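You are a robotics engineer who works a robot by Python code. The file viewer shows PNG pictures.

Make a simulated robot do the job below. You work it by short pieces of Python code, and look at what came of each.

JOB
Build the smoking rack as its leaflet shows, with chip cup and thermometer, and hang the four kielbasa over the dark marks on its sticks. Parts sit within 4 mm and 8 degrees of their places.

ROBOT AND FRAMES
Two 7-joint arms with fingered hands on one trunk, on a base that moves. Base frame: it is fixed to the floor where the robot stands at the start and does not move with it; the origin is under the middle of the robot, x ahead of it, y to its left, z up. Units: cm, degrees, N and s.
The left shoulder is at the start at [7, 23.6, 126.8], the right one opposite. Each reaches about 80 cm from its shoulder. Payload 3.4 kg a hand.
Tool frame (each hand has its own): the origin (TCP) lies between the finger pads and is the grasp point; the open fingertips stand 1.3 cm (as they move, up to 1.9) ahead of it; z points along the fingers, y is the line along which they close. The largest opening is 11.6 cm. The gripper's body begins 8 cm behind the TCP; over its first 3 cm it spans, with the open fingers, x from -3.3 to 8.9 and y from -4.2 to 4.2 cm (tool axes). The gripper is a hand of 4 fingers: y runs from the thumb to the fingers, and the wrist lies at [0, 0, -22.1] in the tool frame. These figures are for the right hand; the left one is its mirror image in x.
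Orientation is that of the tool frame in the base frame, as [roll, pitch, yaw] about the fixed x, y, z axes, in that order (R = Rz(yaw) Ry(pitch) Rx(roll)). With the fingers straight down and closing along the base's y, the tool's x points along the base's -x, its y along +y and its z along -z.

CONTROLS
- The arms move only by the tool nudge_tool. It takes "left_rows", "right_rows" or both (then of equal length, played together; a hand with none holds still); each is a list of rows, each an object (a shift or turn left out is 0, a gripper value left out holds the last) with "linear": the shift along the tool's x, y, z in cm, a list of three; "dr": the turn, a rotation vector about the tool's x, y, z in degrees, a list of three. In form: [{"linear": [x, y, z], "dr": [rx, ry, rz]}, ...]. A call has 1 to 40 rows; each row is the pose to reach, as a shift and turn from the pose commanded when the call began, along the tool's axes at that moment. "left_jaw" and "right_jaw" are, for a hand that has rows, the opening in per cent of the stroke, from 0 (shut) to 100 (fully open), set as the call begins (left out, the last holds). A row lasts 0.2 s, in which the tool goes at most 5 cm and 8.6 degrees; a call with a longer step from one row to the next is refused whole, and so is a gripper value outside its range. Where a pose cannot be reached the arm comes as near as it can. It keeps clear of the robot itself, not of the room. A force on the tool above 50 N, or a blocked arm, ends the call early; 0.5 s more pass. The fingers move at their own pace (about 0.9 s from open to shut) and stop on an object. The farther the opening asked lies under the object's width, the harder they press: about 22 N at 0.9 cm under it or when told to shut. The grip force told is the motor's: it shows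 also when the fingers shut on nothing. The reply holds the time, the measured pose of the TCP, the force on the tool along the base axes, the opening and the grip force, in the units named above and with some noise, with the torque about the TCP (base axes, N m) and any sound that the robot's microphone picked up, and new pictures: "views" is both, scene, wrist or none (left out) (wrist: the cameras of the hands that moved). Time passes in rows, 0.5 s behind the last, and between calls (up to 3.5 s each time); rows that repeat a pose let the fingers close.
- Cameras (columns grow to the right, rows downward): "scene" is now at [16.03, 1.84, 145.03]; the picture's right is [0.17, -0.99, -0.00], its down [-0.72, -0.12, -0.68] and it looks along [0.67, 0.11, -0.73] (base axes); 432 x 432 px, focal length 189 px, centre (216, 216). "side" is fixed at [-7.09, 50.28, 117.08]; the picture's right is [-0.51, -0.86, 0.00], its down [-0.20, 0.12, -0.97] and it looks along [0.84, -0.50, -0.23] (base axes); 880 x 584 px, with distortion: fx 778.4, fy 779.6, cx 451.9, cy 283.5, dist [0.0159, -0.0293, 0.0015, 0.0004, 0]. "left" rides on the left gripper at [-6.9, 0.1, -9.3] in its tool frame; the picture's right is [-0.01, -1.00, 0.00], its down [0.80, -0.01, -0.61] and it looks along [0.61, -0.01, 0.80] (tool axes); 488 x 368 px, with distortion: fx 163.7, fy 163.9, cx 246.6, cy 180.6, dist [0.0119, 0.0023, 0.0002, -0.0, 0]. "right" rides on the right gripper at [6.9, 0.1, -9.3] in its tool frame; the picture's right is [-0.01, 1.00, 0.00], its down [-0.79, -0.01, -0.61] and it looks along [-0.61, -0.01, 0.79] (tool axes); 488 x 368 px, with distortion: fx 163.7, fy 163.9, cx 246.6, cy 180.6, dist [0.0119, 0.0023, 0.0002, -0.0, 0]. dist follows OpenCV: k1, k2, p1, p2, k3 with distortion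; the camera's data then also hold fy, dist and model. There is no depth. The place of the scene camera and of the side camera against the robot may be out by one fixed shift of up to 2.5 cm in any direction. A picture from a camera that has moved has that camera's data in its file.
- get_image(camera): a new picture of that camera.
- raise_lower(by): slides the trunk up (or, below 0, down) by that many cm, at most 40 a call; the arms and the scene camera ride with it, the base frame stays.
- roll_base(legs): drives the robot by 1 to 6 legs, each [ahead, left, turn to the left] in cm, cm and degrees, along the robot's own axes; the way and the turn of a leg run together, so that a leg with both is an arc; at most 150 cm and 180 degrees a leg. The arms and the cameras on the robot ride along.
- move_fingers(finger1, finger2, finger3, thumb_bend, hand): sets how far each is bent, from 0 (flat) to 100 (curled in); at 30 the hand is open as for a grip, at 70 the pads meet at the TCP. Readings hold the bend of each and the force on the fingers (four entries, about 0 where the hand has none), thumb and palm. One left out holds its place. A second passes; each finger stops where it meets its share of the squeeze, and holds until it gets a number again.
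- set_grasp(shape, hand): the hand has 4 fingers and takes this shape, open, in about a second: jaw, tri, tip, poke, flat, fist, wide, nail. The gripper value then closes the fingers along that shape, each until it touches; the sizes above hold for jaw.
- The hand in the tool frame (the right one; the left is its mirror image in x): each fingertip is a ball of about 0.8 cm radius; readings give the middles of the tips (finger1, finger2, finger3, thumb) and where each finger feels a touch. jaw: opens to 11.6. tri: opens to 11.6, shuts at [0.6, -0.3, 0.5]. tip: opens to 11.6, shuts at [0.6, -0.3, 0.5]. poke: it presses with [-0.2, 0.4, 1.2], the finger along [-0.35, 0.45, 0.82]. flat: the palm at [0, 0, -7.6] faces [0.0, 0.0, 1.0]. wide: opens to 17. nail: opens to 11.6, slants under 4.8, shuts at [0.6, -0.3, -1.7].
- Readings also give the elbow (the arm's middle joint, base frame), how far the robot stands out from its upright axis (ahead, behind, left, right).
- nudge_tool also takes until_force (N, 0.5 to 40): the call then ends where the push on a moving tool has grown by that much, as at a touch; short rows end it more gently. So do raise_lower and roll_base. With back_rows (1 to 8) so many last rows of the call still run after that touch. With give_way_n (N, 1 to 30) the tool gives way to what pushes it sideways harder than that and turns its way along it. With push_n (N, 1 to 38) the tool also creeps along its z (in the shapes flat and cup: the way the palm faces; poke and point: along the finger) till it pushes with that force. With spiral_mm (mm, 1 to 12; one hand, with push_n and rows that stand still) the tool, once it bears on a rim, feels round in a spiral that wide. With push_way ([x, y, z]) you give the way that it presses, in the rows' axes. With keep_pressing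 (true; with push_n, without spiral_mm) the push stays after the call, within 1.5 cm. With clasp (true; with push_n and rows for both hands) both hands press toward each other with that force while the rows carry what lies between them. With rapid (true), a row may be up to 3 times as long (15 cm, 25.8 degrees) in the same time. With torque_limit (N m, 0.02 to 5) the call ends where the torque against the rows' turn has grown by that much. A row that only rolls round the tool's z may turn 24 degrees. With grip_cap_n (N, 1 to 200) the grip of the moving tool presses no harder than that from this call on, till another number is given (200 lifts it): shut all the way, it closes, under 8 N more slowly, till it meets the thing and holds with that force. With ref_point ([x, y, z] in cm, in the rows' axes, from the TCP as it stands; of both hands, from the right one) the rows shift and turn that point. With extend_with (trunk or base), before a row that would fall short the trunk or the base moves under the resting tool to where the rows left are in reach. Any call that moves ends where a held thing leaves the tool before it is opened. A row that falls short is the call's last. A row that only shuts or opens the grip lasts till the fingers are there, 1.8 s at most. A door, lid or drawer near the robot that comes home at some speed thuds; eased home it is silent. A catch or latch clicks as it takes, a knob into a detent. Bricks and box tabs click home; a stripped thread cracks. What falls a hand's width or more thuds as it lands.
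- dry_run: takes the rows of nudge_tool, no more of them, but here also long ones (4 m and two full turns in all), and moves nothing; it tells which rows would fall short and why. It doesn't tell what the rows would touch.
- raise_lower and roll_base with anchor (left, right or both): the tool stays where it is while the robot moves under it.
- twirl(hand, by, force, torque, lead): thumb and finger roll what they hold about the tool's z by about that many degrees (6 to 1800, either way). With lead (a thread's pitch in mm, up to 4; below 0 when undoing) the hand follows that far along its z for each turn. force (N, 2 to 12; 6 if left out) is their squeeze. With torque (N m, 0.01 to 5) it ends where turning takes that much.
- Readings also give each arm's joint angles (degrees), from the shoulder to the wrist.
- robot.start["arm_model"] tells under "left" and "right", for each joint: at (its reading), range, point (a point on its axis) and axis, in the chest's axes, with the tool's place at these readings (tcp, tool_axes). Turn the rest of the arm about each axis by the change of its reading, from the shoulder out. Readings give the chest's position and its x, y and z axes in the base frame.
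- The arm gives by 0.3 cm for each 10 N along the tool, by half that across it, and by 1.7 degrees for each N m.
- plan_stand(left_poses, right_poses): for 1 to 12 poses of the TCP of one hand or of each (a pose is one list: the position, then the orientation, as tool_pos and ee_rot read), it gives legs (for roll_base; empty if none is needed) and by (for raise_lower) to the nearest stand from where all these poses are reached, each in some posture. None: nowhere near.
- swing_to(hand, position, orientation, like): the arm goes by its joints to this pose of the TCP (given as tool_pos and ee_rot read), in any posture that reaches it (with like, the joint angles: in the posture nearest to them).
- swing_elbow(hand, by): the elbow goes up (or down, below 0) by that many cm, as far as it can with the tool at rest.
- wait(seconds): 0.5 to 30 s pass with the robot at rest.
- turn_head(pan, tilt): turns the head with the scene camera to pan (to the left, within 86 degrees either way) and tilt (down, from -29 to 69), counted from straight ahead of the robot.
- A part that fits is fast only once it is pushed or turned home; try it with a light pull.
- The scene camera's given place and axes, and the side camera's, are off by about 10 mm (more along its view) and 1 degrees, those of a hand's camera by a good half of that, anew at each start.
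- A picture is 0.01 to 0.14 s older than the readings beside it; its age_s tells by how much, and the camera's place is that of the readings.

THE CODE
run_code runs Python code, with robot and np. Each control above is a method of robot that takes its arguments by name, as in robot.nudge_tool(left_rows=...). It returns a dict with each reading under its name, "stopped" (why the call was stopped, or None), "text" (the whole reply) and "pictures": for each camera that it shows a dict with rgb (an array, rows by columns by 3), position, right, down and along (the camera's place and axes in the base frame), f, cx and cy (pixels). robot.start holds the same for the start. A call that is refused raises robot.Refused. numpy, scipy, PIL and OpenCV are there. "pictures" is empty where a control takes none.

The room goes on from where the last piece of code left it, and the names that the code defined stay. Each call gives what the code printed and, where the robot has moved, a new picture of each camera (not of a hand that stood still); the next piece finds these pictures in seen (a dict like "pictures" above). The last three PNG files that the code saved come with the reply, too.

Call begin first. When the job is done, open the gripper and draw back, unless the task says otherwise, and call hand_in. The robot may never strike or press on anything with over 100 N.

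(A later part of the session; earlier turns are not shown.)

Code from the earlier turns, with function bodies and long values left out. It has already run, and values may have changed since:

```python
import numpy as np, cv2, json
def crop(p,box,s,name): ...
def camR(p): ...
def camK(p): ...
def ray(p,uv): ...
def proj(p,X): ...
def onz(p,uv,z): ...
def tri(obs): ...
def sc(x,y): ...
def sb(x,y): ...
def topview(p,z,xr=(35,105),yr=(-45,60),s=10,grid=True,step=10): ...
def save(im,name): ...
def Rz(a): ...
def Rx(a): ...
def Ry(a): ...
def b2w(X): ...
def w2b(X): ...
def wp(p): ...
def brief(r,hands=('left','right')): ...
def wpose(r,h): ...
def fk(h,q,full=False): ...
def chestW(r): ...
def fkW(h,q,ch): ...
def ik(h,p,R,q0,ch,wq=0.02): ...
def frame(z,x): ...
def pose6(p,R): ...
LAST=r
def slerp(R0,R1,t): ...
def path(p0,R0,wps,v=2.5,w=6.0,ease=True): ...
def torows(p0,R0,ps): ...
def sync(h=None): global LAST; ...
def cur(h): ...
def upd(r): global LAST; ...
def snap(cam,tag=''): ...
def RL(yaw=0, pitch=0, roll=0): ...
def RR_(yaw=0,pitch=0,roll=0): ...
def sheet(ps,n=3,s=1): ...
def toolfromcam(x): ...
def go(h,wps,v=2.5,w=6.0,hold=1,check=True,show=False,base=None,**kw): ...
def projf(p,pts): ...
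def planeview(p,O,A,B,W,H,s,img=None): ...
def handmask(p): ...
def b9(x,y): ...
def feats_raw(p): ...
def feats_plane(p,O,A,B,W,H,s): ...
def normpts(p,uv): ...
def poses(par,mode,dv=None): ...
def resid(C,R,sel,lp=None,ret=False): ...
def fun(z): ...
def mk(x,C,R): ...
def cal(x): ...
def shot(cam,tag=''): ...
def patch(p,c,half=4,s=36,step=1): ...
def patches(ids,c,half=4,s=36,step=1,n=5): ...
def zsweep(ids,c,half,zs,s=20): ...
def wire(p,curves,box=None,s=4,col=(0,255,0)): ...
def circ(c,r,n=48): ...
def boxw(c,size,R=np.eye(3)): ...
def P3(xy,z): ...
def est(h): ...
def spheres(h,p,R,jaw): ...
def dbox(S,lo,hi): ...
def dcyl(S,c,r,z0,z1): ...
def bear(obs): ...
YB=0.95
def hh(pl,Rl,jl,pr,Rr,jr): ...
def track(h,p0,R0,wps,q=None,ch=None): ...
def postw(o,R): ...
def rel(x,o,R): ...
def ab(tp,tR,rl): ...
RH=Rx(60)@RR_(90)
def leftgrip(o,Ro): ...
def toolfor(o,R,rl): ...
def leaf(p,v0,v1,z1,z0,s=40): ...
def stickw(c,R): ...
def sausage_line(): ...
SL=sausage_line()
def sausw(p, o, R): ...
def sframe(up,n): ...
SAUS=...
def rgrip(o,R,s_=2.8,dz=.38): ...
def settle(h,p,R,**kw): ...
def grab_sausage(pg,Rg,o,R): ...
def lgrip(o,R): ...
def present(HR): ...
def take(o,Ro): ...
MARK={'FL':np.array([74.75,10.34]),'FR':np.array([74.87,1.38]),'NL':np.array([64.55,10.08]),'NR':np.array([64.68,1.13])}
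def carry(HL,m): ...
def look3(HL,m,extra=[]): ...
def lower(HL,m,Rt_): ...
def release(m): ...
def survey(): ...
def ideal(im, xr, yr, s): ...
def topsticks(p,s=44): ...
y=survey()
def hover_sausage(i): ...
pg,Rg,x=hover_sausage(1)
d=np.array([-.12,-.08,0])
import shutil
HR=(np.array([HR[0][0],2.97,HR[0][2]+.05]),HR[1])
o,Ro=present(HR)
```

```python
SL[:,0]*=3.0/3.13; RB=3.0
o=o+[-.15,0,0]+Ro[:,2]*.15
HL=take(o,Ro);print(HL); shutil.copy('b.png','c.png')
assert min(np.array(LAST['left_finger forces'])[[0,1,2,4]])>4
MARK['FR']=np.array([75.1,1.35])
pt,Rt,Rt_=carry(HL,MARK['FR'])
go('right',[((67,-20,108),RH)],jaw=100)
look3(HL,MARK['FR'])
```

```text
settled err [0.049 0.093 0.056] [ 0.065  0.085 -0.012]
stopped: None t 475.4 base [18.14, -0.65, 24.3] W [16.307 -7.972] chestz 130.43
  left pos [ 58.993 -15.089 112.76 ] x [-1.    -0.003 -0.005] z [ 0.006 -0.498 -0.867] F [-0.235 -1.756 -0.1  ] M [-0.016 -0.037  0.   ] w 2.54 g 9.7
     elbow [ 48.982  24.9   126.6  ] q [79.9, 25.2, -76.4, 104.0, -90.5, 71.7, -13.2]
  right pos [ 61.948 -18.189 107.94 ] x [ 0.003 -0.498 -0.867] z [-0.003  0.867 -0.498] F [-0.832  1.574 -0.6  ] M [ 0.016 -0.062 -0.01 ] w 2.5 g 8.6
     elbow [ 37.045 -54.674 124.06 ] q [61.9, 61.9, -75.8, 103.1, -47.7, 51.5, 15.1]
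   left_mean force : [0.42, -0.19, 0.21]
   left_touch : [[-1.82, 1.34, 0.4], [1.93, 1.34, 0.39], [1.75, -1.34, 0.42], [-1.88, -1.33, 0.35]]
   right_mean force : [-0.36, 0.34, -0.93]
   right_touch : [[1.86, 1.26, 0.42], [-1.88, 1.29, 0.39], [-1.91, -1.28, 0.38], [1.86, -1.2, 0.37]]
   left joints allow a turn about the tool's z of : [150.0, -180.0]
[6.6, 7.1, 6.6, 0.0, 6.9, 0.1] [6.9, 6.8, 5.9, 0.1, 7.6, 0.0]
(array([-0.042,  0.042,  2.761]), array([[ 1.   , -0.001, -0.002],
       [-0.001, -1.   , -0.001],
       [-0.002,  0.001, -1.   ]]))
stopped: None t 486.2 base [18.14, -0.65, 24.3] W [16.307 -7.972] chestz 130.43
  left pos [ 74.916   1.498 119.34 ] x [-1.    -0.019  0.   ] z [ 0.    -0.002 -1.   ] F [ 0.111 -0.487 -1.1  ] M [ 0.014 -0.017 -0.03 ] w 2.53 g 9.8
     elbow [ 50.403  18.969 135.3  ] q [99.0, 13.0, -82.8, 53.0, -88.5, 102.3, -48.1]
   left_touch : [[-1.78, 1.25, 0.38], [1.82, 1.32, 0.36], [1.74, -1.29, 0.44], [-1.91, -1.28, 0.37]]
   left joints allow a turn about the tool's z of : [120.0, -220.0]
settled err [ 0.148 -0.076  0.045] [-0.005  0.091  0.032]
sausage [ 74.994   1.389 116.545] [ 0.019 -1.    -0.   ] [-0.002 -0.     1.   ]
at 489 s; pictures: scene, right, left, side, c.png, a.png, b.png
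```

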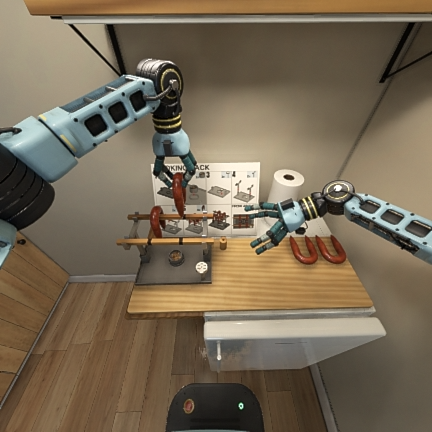

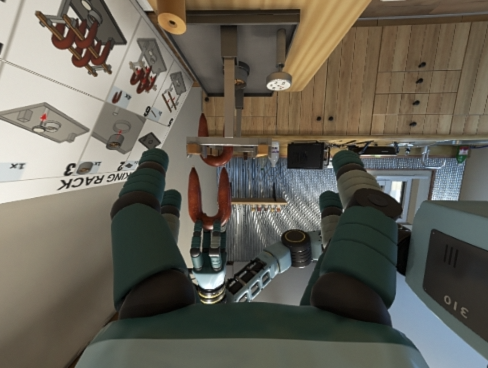

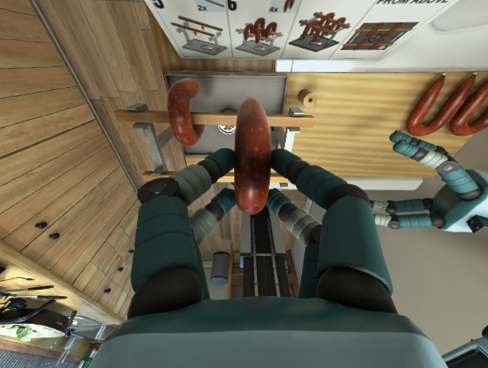

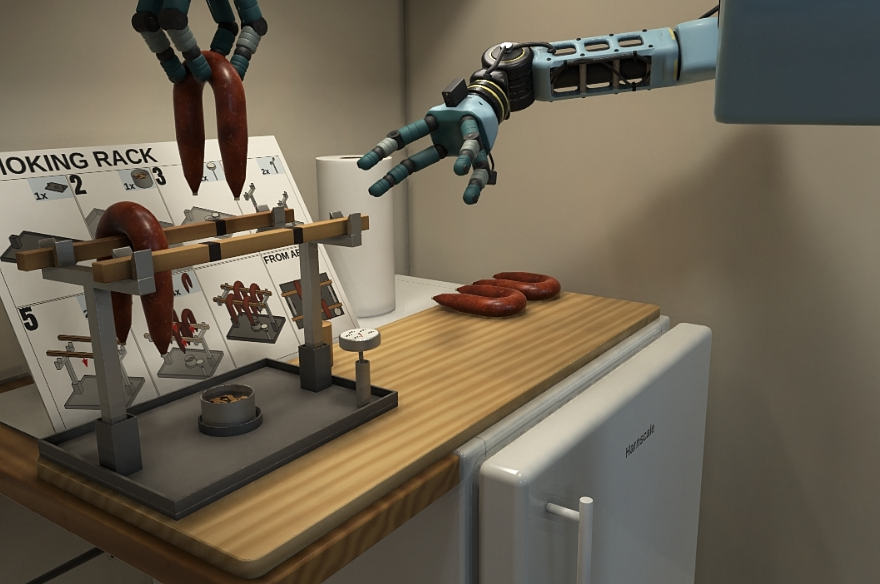

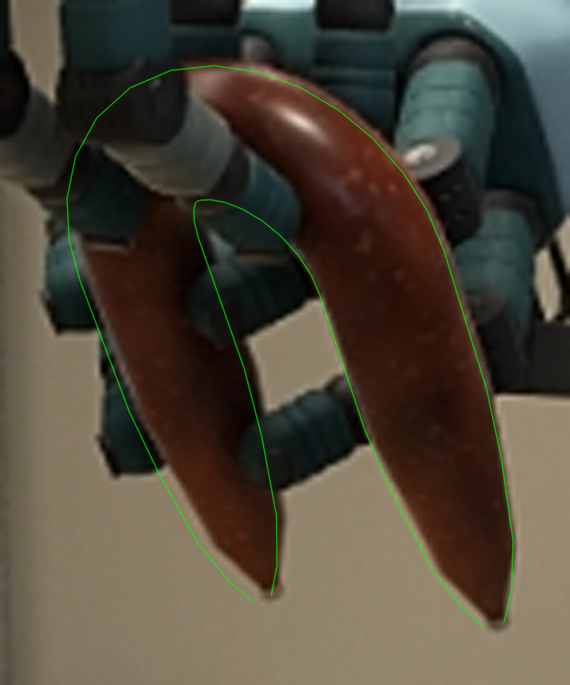

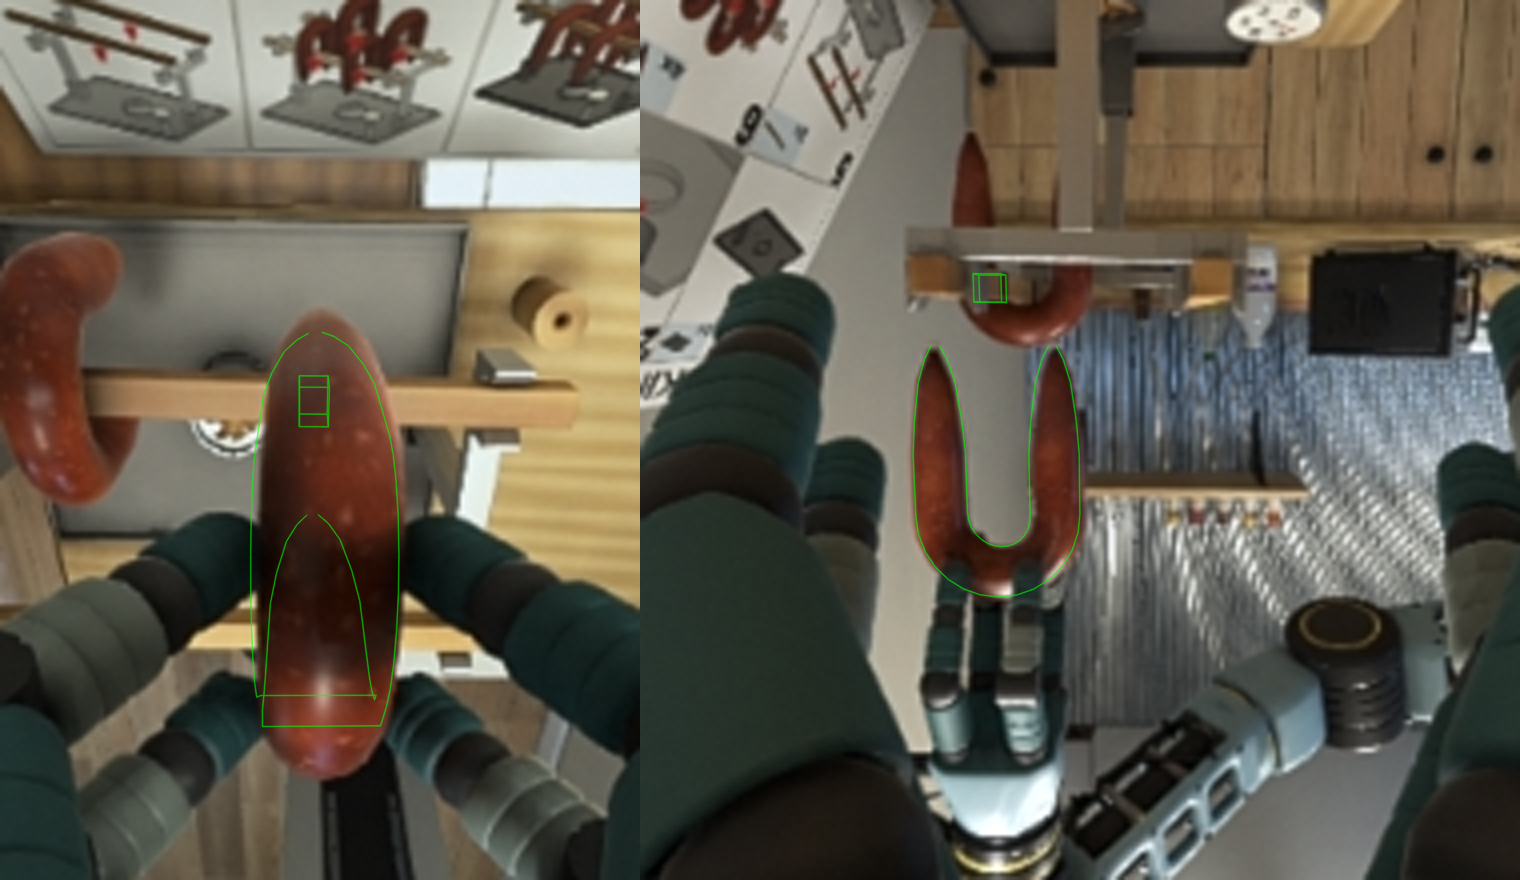

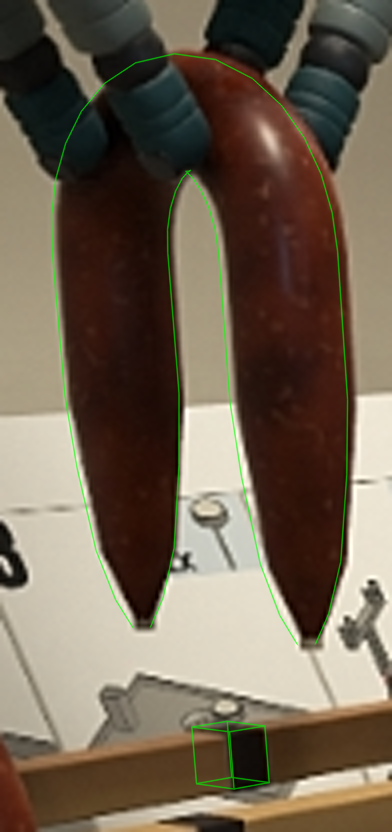

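```python
HL=(HL[0]+[.06,-.09,-.05],HL[1])
o,R=lower(HL,MARK['FR'],Rt_)
```

```text
settled err [-0.011  0.058 -0.047] [-0.032 -0.11   0.073]
stopped: stopped in row 13 (left hand): the force on the tool changed by as much as was asked; the commanded pose now lies on the row's line, as far along as the tool got t 498.2 base [18.14, -0.65, 24.3] W [16.307 -7.972] chestz 130.4
  left pos [ 75.118   1.387 106.55 ] x [-1.    -0.016  0.   ] z [-0.  0. -1.] F [ 1.299 -1.016 -0.4  ] M [-0.026 -0.01  -0.01 ] w 2.54 g 9.9
     elbow [ 50.556  19.853 129.57 ] q [87.0, 15.5, -87.5, 58.4, -93.5, 89.7, -46.0]
   left_touch : [[-1.88, 1.16, 0.43], [1.86, 1.26, 0.47], [1.79, -1.25, 0.29], [-1.86, -1.29, 0.4]]
   left joints allow a turn about the tool's z of : [120.0, -220.0]
   stopped in row 13 (left hand) : the force on the tool changed by as much as was asked; the commanded pose now lies on the row's line, as far along as the tool got
sausage [ 75.057   1.335 103.845] [ 0.019 -1.    -0.003] [ 0.001 -0.003  1.   ]
at 498 s; pictures: scene, left, side, a.png, b.png
```

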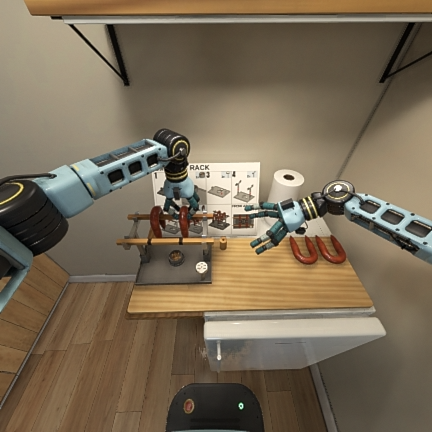

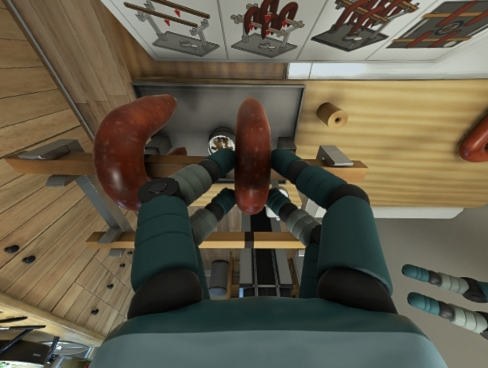

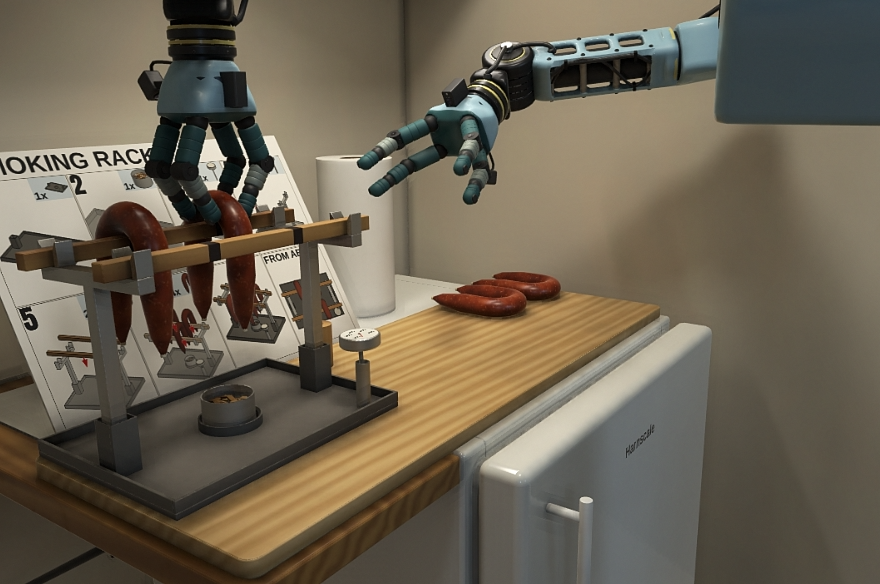

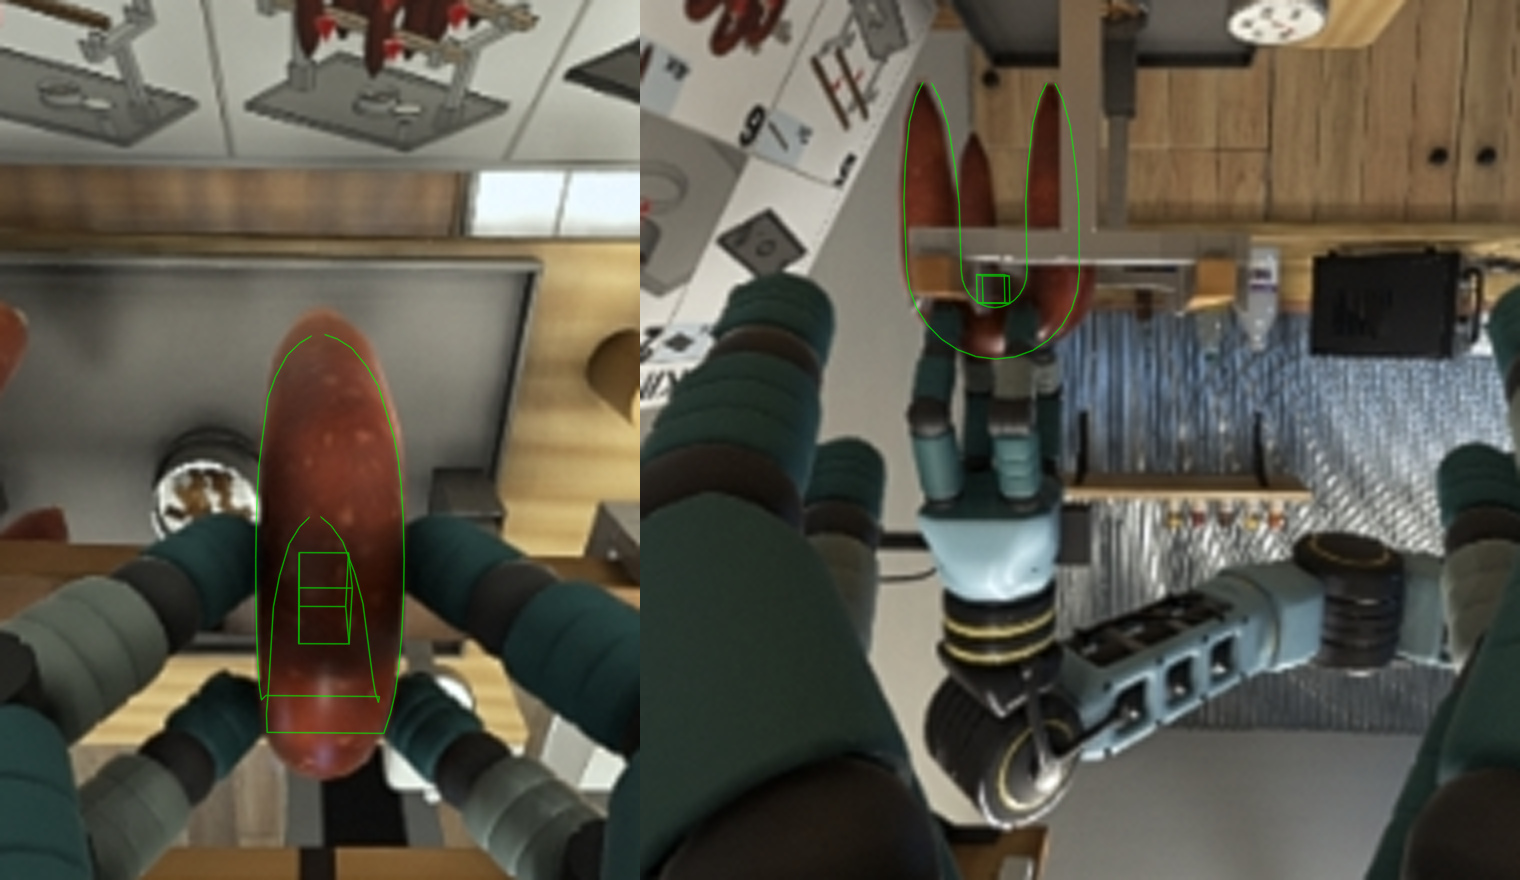

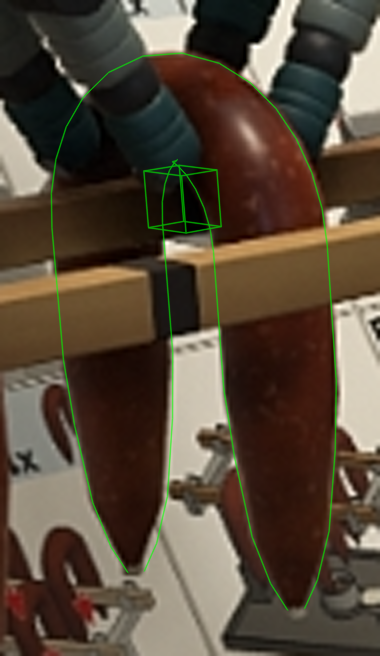

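```python
release(MARK['FR'])
y=survey(); save(topsticks(y),'c.png')
SAUS[2]=(SAUS[2][0]+[-.12,0,0],SAUS[2][1])
pg,Rg,x=hover_sausage(2)
```

```text
settled err [-0.028  0.105 -0.035] [-0.15  -0.009 -0.163]
stopped: None t 518.1 base [18.14, -0.65, 24.3] W [16.307 -7.972] chestz 130.65
  right pos [ 74.157 -39.913  93.44 ] x [ 1.     0.019 -0.002] z [-0.002  0.003 -1.   ] F [0.376 0.599 0.4  ] M [-0.009  0.004 -0.01 ] w 3.89 g 0.2
     elbow [ 45.56  -46.687 124.99 ] q [77.1, 39.2, -96.8, 58.3, -90.7, 71.8, -71.5]
   right joints allow a turn about the tool's z of : [240.0, -100.0]
outer v -52.97
at 518 s; pictures: scene, right, left, side, b.png, c.png, a.png
```

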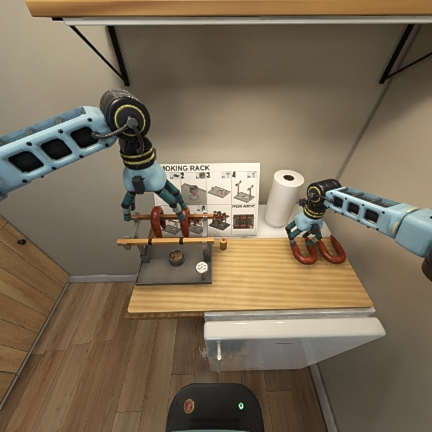

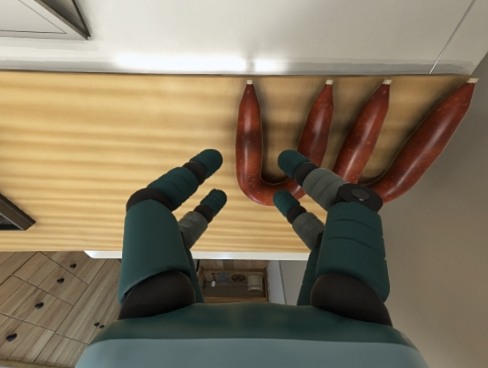

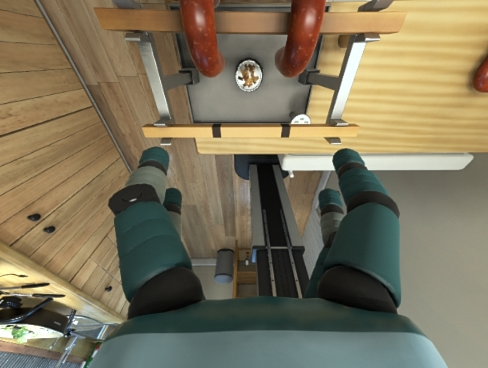

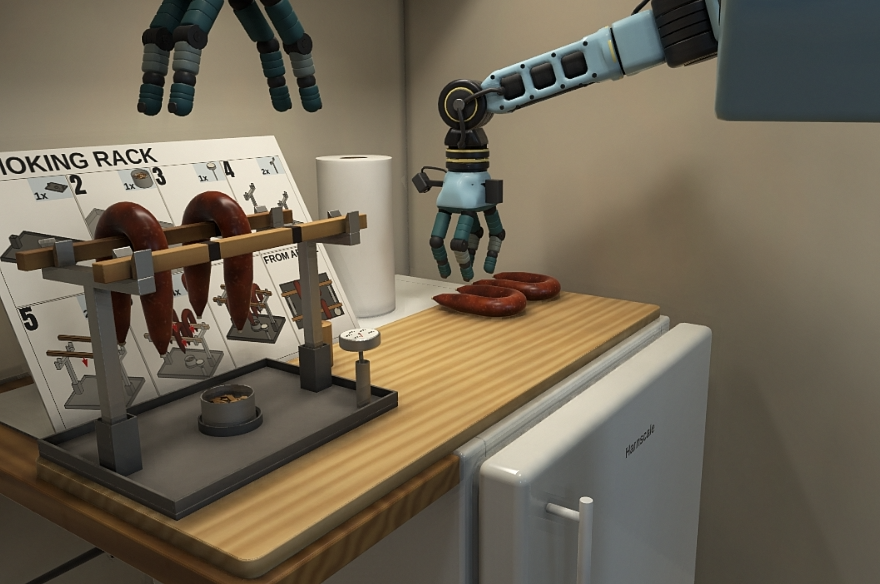

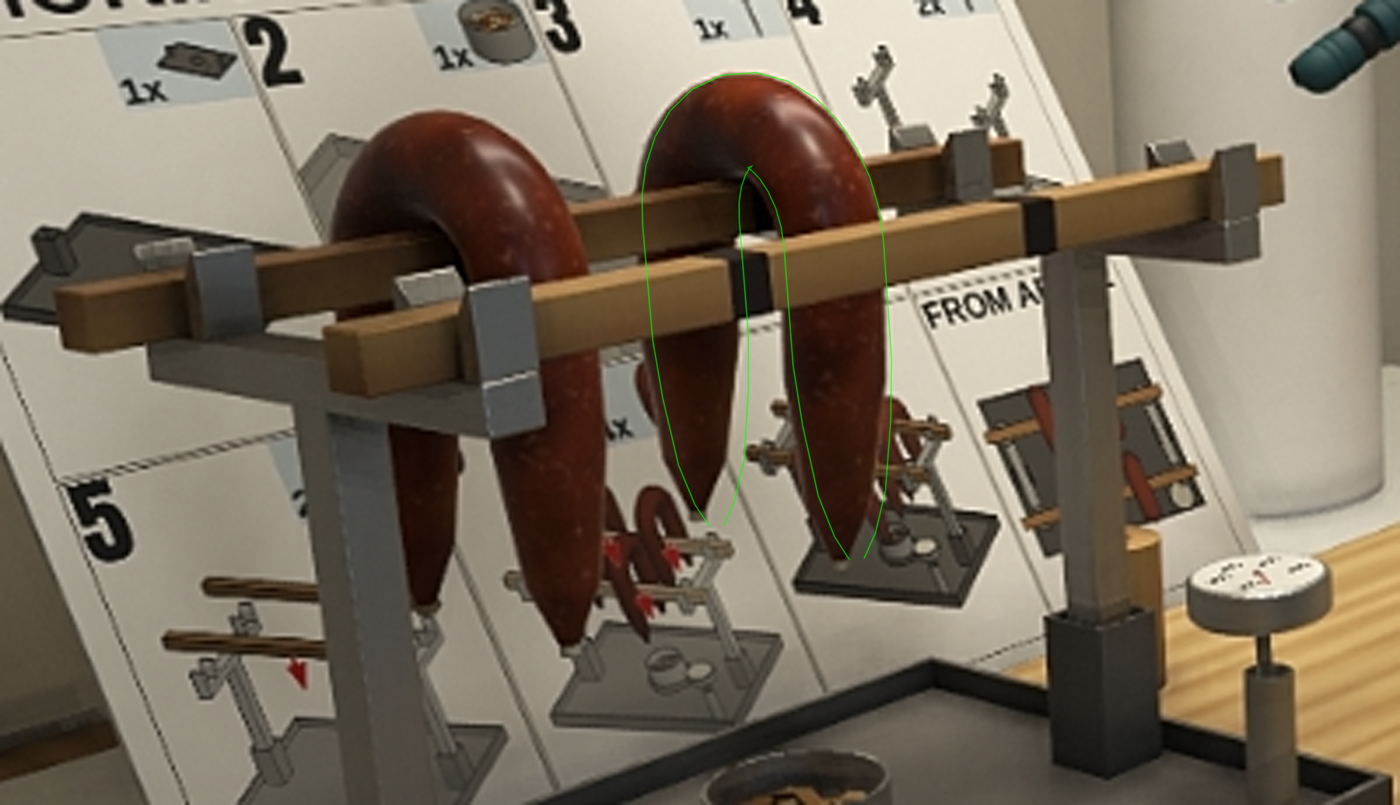

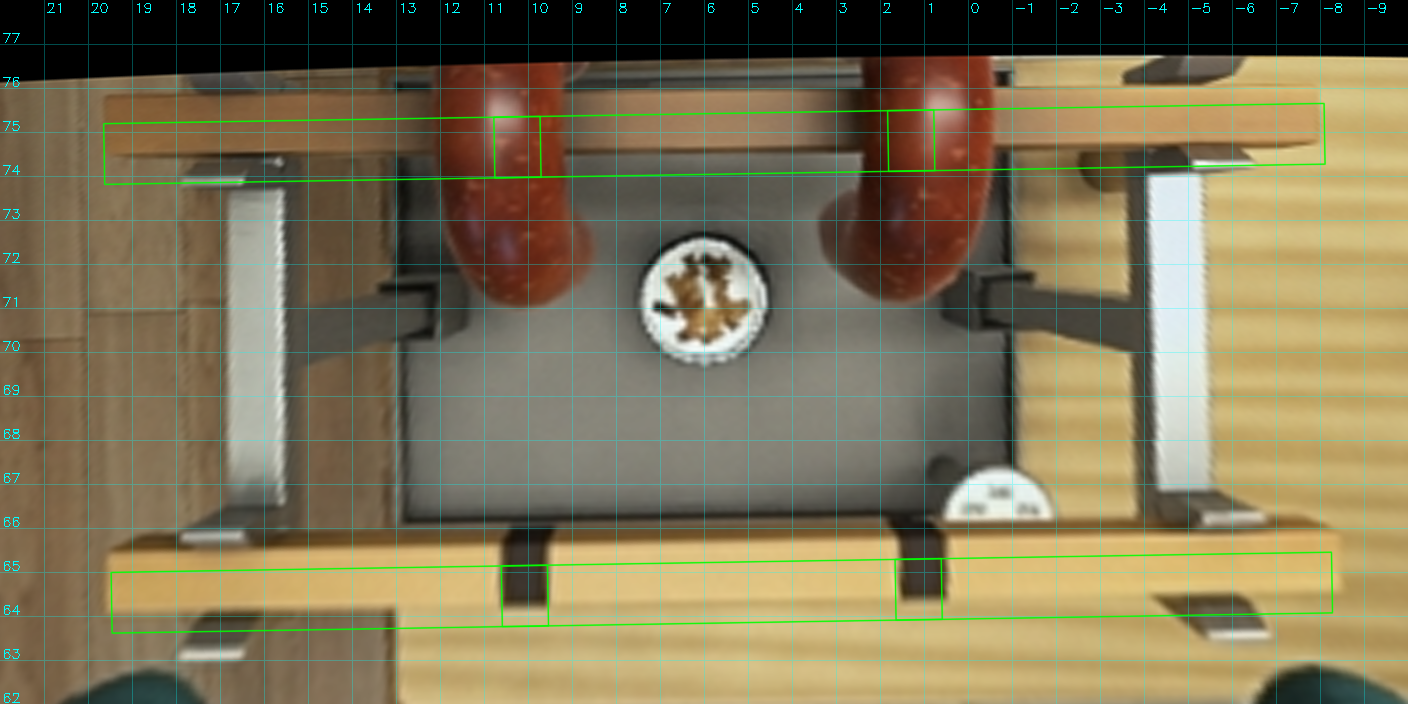

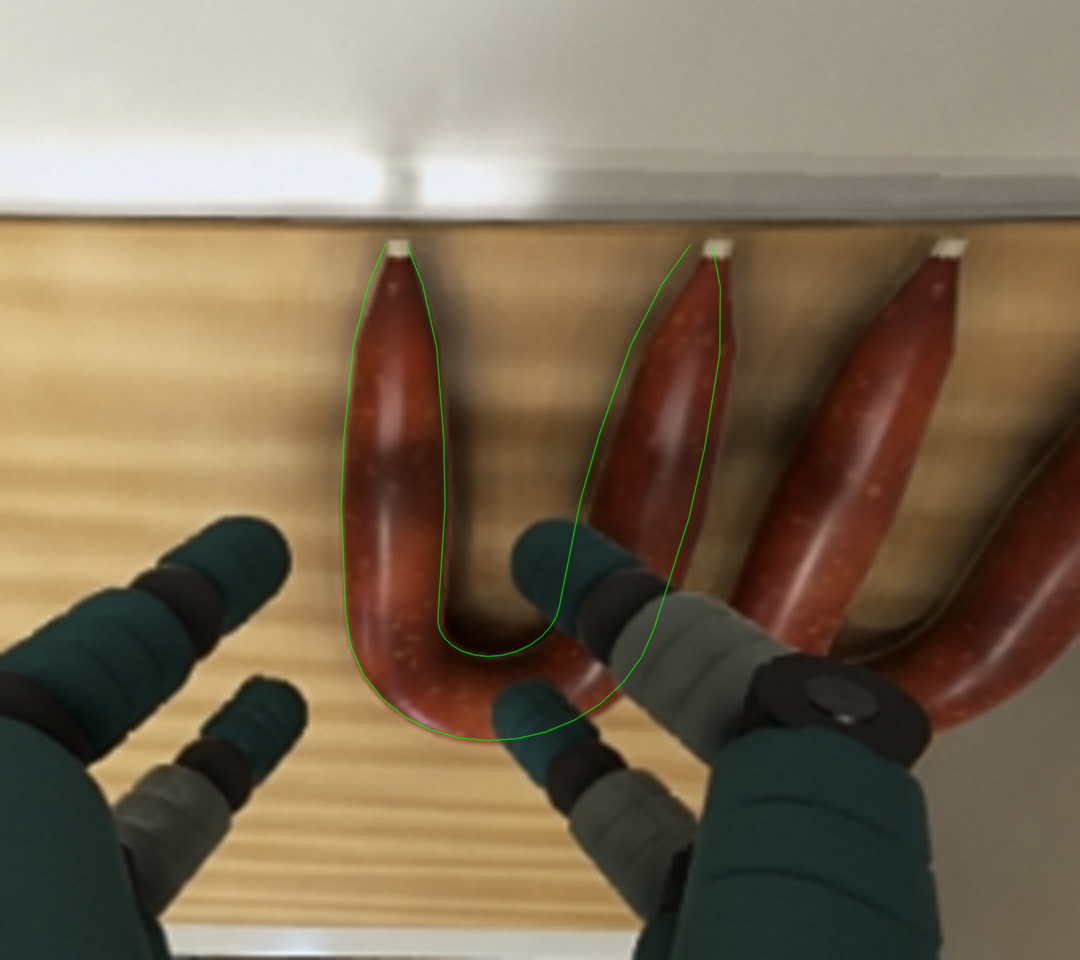

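```python
d=np.array([0,-.05,0])
HR=grab_sausage(pg+d,Rg,SAUS[2][0]+d,SAUS[2][1]); print(HR)
shutil.copy('a.png','c.png')
HR=(np.array([HR[0][0]-.08,3.08,HR[0][2]+.05]),HR[1])
go('right',[((72,-38,96),None),((66,-29,101),RR_(170))],v=1.8,w=5,hold=0)
go('right',[((62,-25,106),RR_(90))],v=2,w=5,hold=0)
o,Ro=present(HR)
```

```text
stopped: None t 521.2 base [18.14, -0.65, 24.3] W [16.307 -7.972] chestz 130.65
  right pos [ 74.122 -39.722  88.47 ] x [ 1.     0.009 -0.003] z [-0.003 -0.005 -1.   ] F [-0.508 -0.649 -0.7  ] M [0.013 0.005 0.01 ] w 3.89 g 0.0
     elbow [ 46.189 -44.756 122.66 ] q [71.6, 33.9, -97.1, 49.0, -90.7, 67.0, -74.4]
   right joints allow a turn about the tool's z of : [240.0, -90.0]
stopped: None t 523.6 base [18.14, -0.65, 24.3] W [16.307 -7.972] chestz 130.65
  right pos [ 74.131 -39.726  88.43 ] x [ 1.     0.009 -0.002] z [-0.002 -0.005 -1.   ] F [ 0.498  0.873 -0.2  ] M [0.03  0.019 0.01 ] w 2.47 g 9.1
     elbow [ 46.189 -44.756 122.66 ] q [71.6, 33.9, -97.1, 49.0, -90.7, 66.9, -74.4]
   left_mean force : [0.0, -0.05, 0.04]
   right_mean force : [0.02, -0.07, -0.04]
   right_touch : [[1.96, 1.25, 0.43], [-1.93, 1.26, 0.41], [-1.91, -1.23, 0.36], [1.9, -1.32, 0.45]]
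   right joints allow a turn about the tool's z of : [240.0, -90.0]
[6.8, 6.1, 6.2, 0.0, 6.8, 0.1] [[1.94, 1.9, 0.4], [-1.86, 1.91, 0.46], [-1.91, -1.83, 0.43], [1.88, -1.82, 0.4]]
stopped: None t 525.7 base [18.14, -0.65, 24.3] W [16.307 -7.972] chestz 130.65
  right pos [ 73.998 -39.952  91.29 ] x [ 1.     0.009 -0.002] z [-0.002 -0.004 -1.   ] F [-1.016 -0.314 -0.9  ] M [ 0.031 -0.003  0.   ] w 2.49 g 9.3
     elbow [ 45.709 -45.834 124.05 ] q [74.8, 37.4, -96.8, 55.0, -91.2, 70.0, -72.1]
   left_mean force : [0.09, -0.07, 0.27]
   right_mean force : [0.12, -0.16, -1.43]
   right_touch : [[1.94, 1.24, 0.39], [-1.88, 1.21, 0.4], [-1.89, -1.33, 0.36], [1.9, -1.37, 0.37]]
   right joints allow a turn about the tool's z of : [240.0, -100.0]
(array([-2.834,  3.073,  0.395]), array([[ 0.006, -0.002, -1.   ],
       [ 1.   ,  0.004,  0.006],
       [ 0.004, -1.   ,  0.002]]))
stopped: None t 535.1 base [18.14, -0.65, 24.3] W [16.307 -7.972] chestz 130.02
  right pos [ 62.207 -17.779 108.02 ] x [-0.004 -0.501 -0.865] z [ 0.003  0.865 -0.502] F [-0.437 -0.243 -0.9  ] M [-0.039 -0.038 -0.01 ] w 2.57 g 8.8
     elbow [ 37.429 -54.67  124.03 ] q [64.0, 61.7, -77.6, 103.4, -47.4, 50.8, 16.1]
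   right_touch : [[1.77, 1.29, 0.29], [-1.96, 1.3, 0.47], [-1.75, -1.37, 0.46], [1.96, -1.3, 0.41]]
   right joints allow a turn about the tool's z of : [190.0, -200.0]
outer v -61.269999999999996
[ 59.081 -15.989 110.233] [[-1.    -0.007 -0.003]
 [ 0.004 -0.863  0.504]
 [-0.006  0.504  0.863]]
settled err [0.015 0.015 0.08 ] [ 0.276  0.16  -0.102]
stopped: None t 539.5 base [18.14, -0.65, 24.3] W [16.307 -7.972] chestz 130.02
  left pos [ 59.011 -11.802 117.33 ] x [-1.     0.003 -0.009] z [ 0.006 -0.509 -0.861] F [-0.539 -0.964  0.9  ] M [0.025 0.032 0.03 ] w 4.88 g 0.0
     elbow [ 48.237  27.257 128.61 ] q [85.0, 30.9, -72.9, 106.5, -82.8, 75.3, -15.2]
   right_touch : [[1.76, 1.22, 0.23], [-1.91, 1.31, 0.34], [-1.79, -1.3, 0.36], [1.84, -1.34, 0.44]]
   left joints allow a turn about the tool's z of : [150.0, -190.0]
at 540 s; pictures: scene, right, left, side, c.png, a.png, b.png
```

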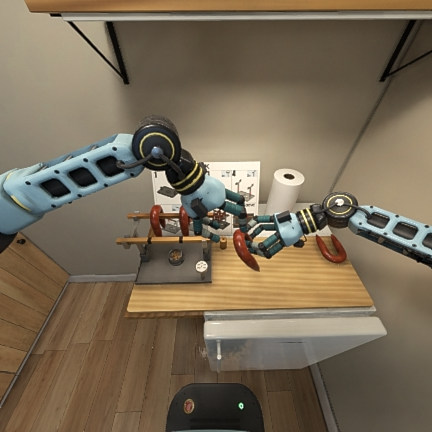

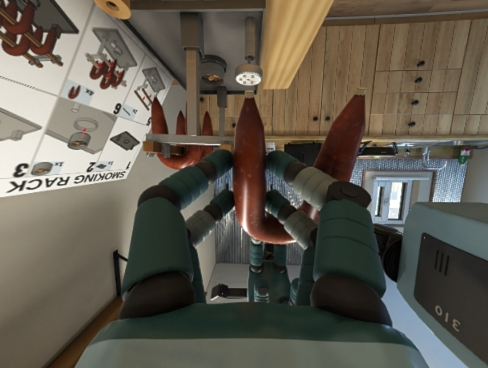

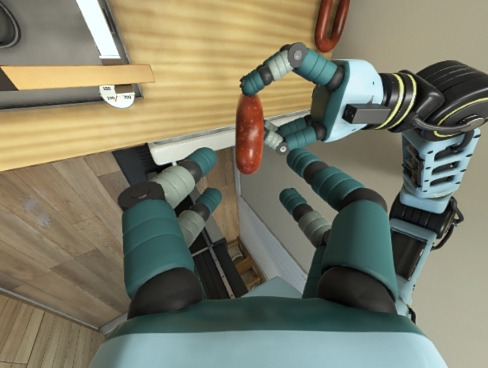

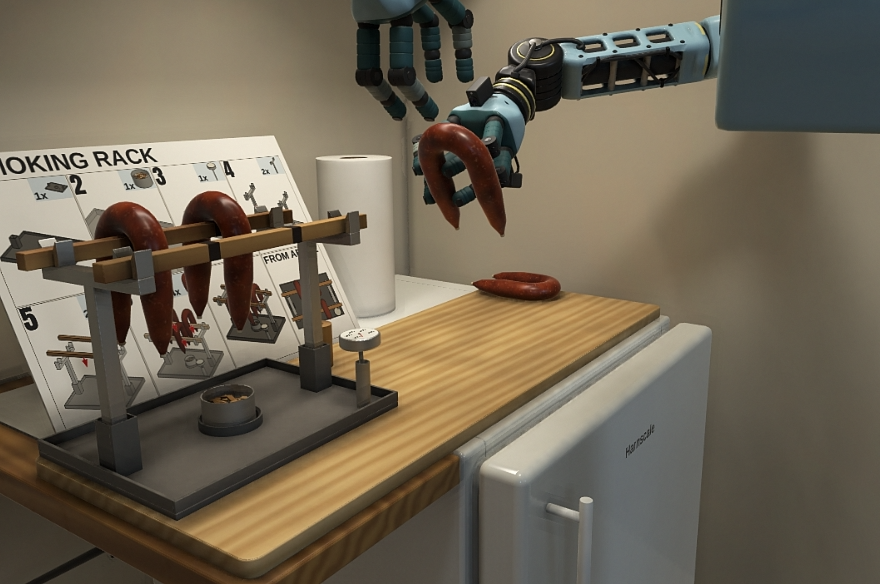

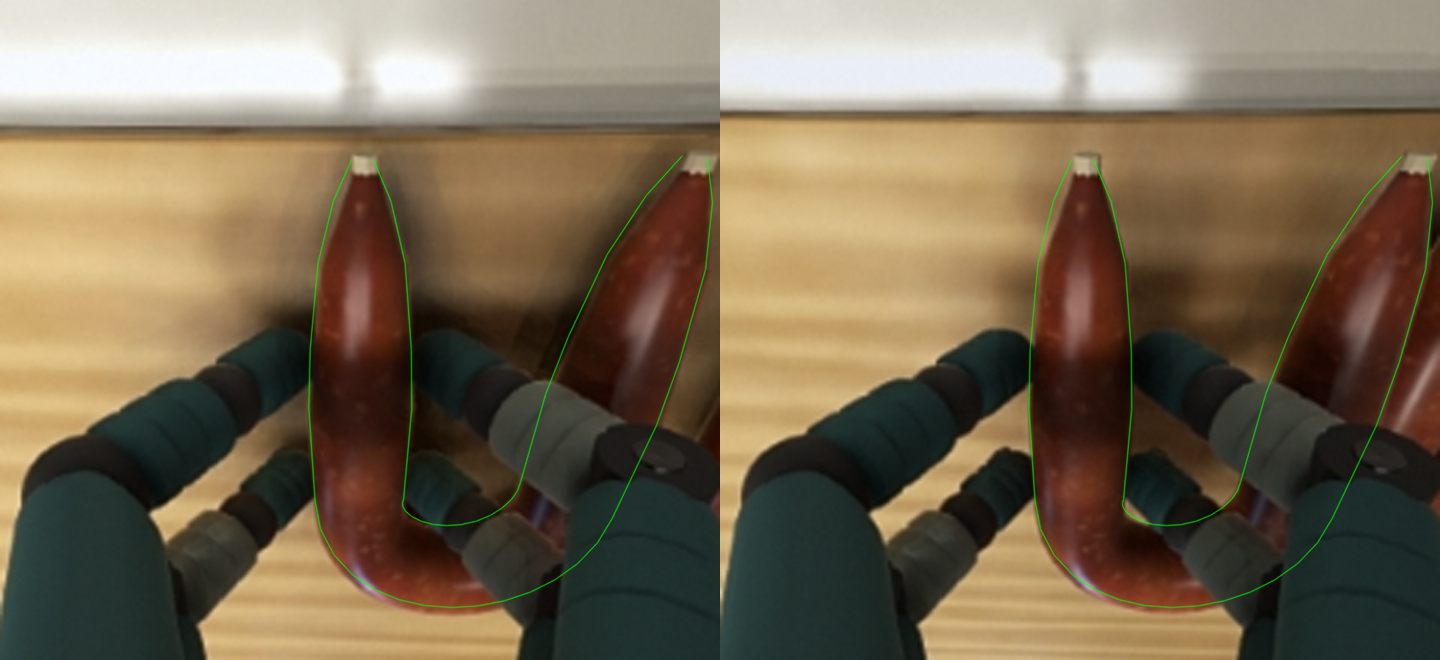

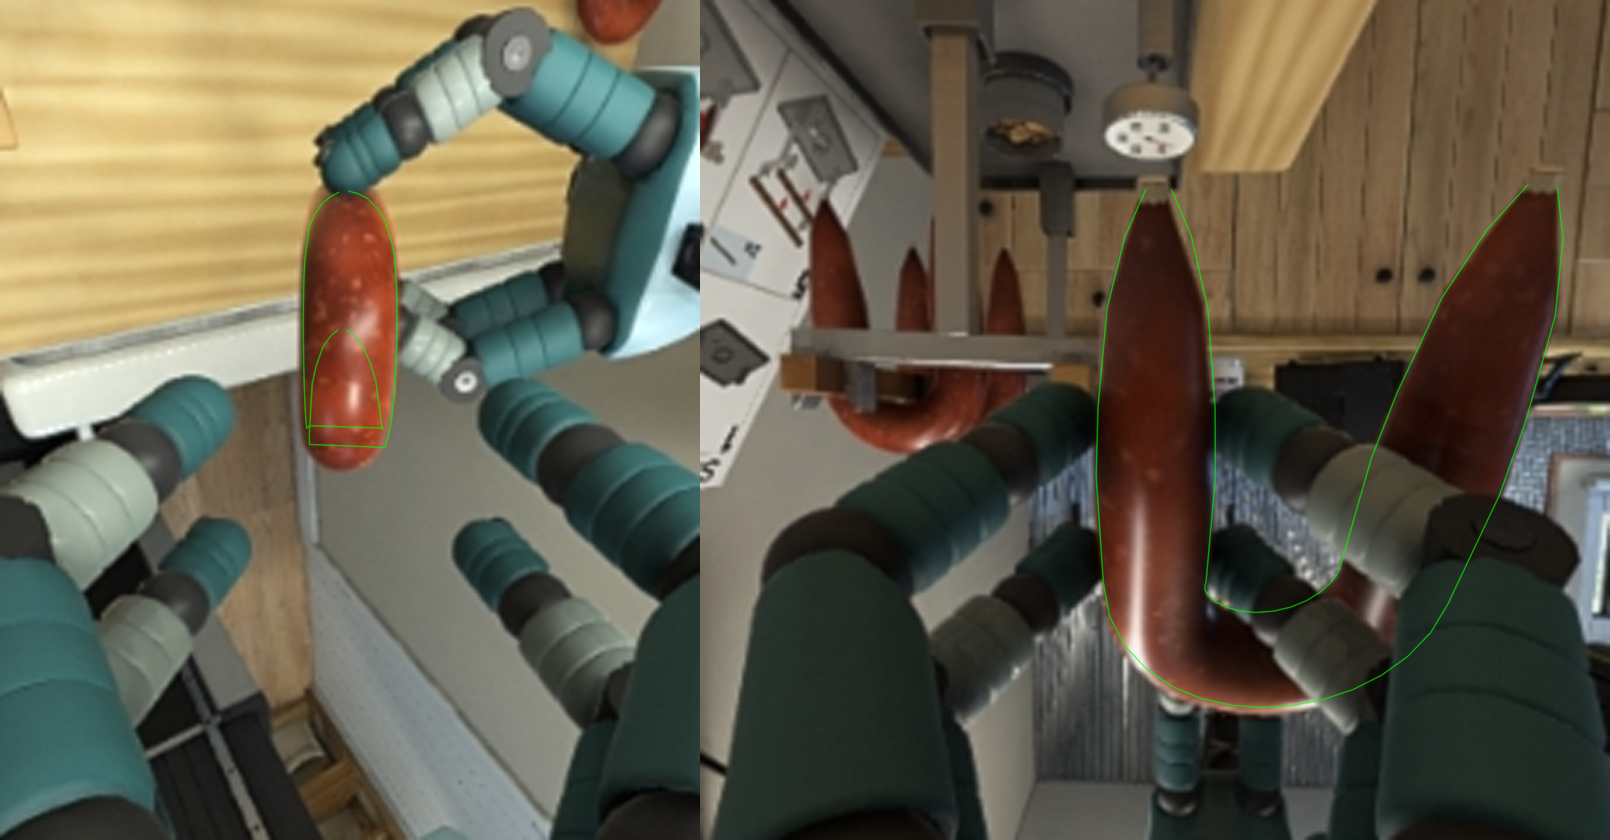

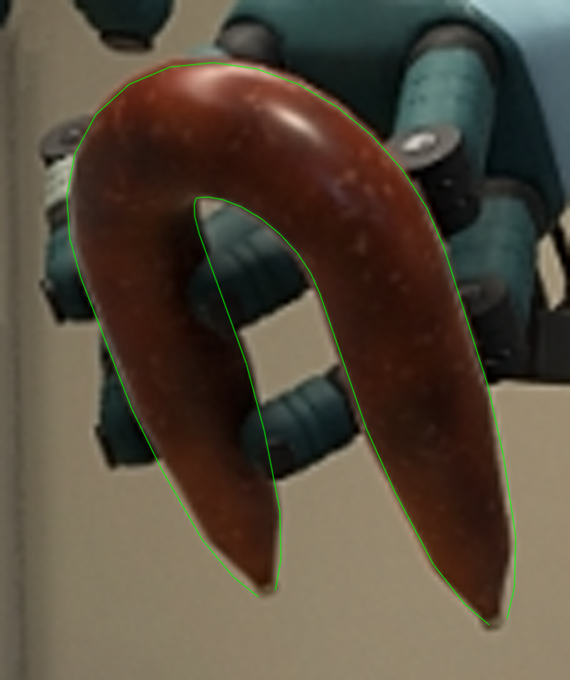

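```python
HL=take(o,Ro);print(HL); shutil.copy('b.png','c.png')
assert min(np.array(LAST['left_finger forces'])[[0,1,2,4]])>4
HL=(np.array([HL[0][0],-.04,HL[0][2]]),HL[1])
MARK['NL']=np.array([64.93,10.08])
pt,Rt,Rt_=carry(HL,MARK['NL'])
go('right',[((60,-20,108),RH)],jaw=100)
look3(HL,MARK['NL'])
```

```text
settled err [-0.009  0.003  0.039] [ 0.028 -0.026 -0.263]
stopped: None t 546.1 base [18.14, -0.65, 24.3] W [16.307 -7.972] chestz 130.0
  left pos [ 59.185 -14.584 112.69 ] x [-1.     0.002 -0.005] z [ 0.004 -0.505 -0.863] F [ 0.304 -0.792 -0.9  ] M [ 0.03   0.019 -0.03 ] w 2.54 g 10.0
     elbow [ 49.008  25.129 126.72 ] q [81.2, 26.3, -77.4, 104.1, -88.7, 70.6, -14.4]
  right pos [ 62.097 -17.73  108.05 ] x [-0.004 -0.501 -0.865] z [ 0.002  0.865 -0.502] F [-0.619  0.823 -0.6  ] M [ 0.005 -0.013  0.02 ] w 2.47 g 9.1
     elbow [ 37.527 -54.55  123.98 ] q [64.1, 61.7, -77.6, 103.3, -47.4, 50.9, 16.2]
   left_mean force : [0.32, -0.43, 0.03]
   left_touch : [[-1.94, 1.2, 0.38], [1.89, 1.3, 0.45], [1.91, -1.19, 0.37], [-1.97, -1.27, 0.5]]
   right_mean force : [-0.28, 0.27, -0.38]
   right_touch : [[1.79, 1.29, 0.26], [-1.92, 1.41, 0.33], [-1.82, -1.38, 0.32], [1.88, -1.39, 0.38]]
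   left joints allow a turn about the tool's z of : [150.0, -190.0]
[7.1, 8.6, 7.5, 0.1, 7.6, 0.1] [6.4, 6.4, 6.6, 0.0, 6.0, 0.0]
(array([0.077, 0.008, 2.796]), array([[ 1.   ,  0.003, -0.001],
       [ 0.003, -1.   , -0.001],
       [-0.001,  0.001, -1.   ]]))
stopped: None t 557.8 base [18.14, -0.65, 24.3] W [16.307 -7.972] chestz 129.69
  left pos [ 65.155  10.135 119.48 ] x [-1.    -0.019  0.002] z [-0.002 -0.    -1.   ] F [ 0.295  0.416 -1.3  ] M [-0.022 -0.001  0.01 ] w 2.55 g 9.8
     elbow [ 45.177  31.99  133.72 ] q [99.0, 42.7, -80.8, 94.5, -81.9, 104.6, -35.4]
   left_touch : [[-1.91, 1.27, 0.3], [1.9, 1.27, 0.39], [1.89, -1.28, 0.36], [-1.91, -1.34, 0.36]]
   left joints allow a turn about the tool's z of : [130.0, -210.0]
settled err [-0.052  0.046  0.075] [-0.124  0.149  0.119]
sausage [ 64.968  10.071 116.541] [ 0.017 -1.    -0.002] [-0.002 -0.002  1.   ]
at 560 s; pictures: scene, right, left, side, c.png, a.png, b.png
```

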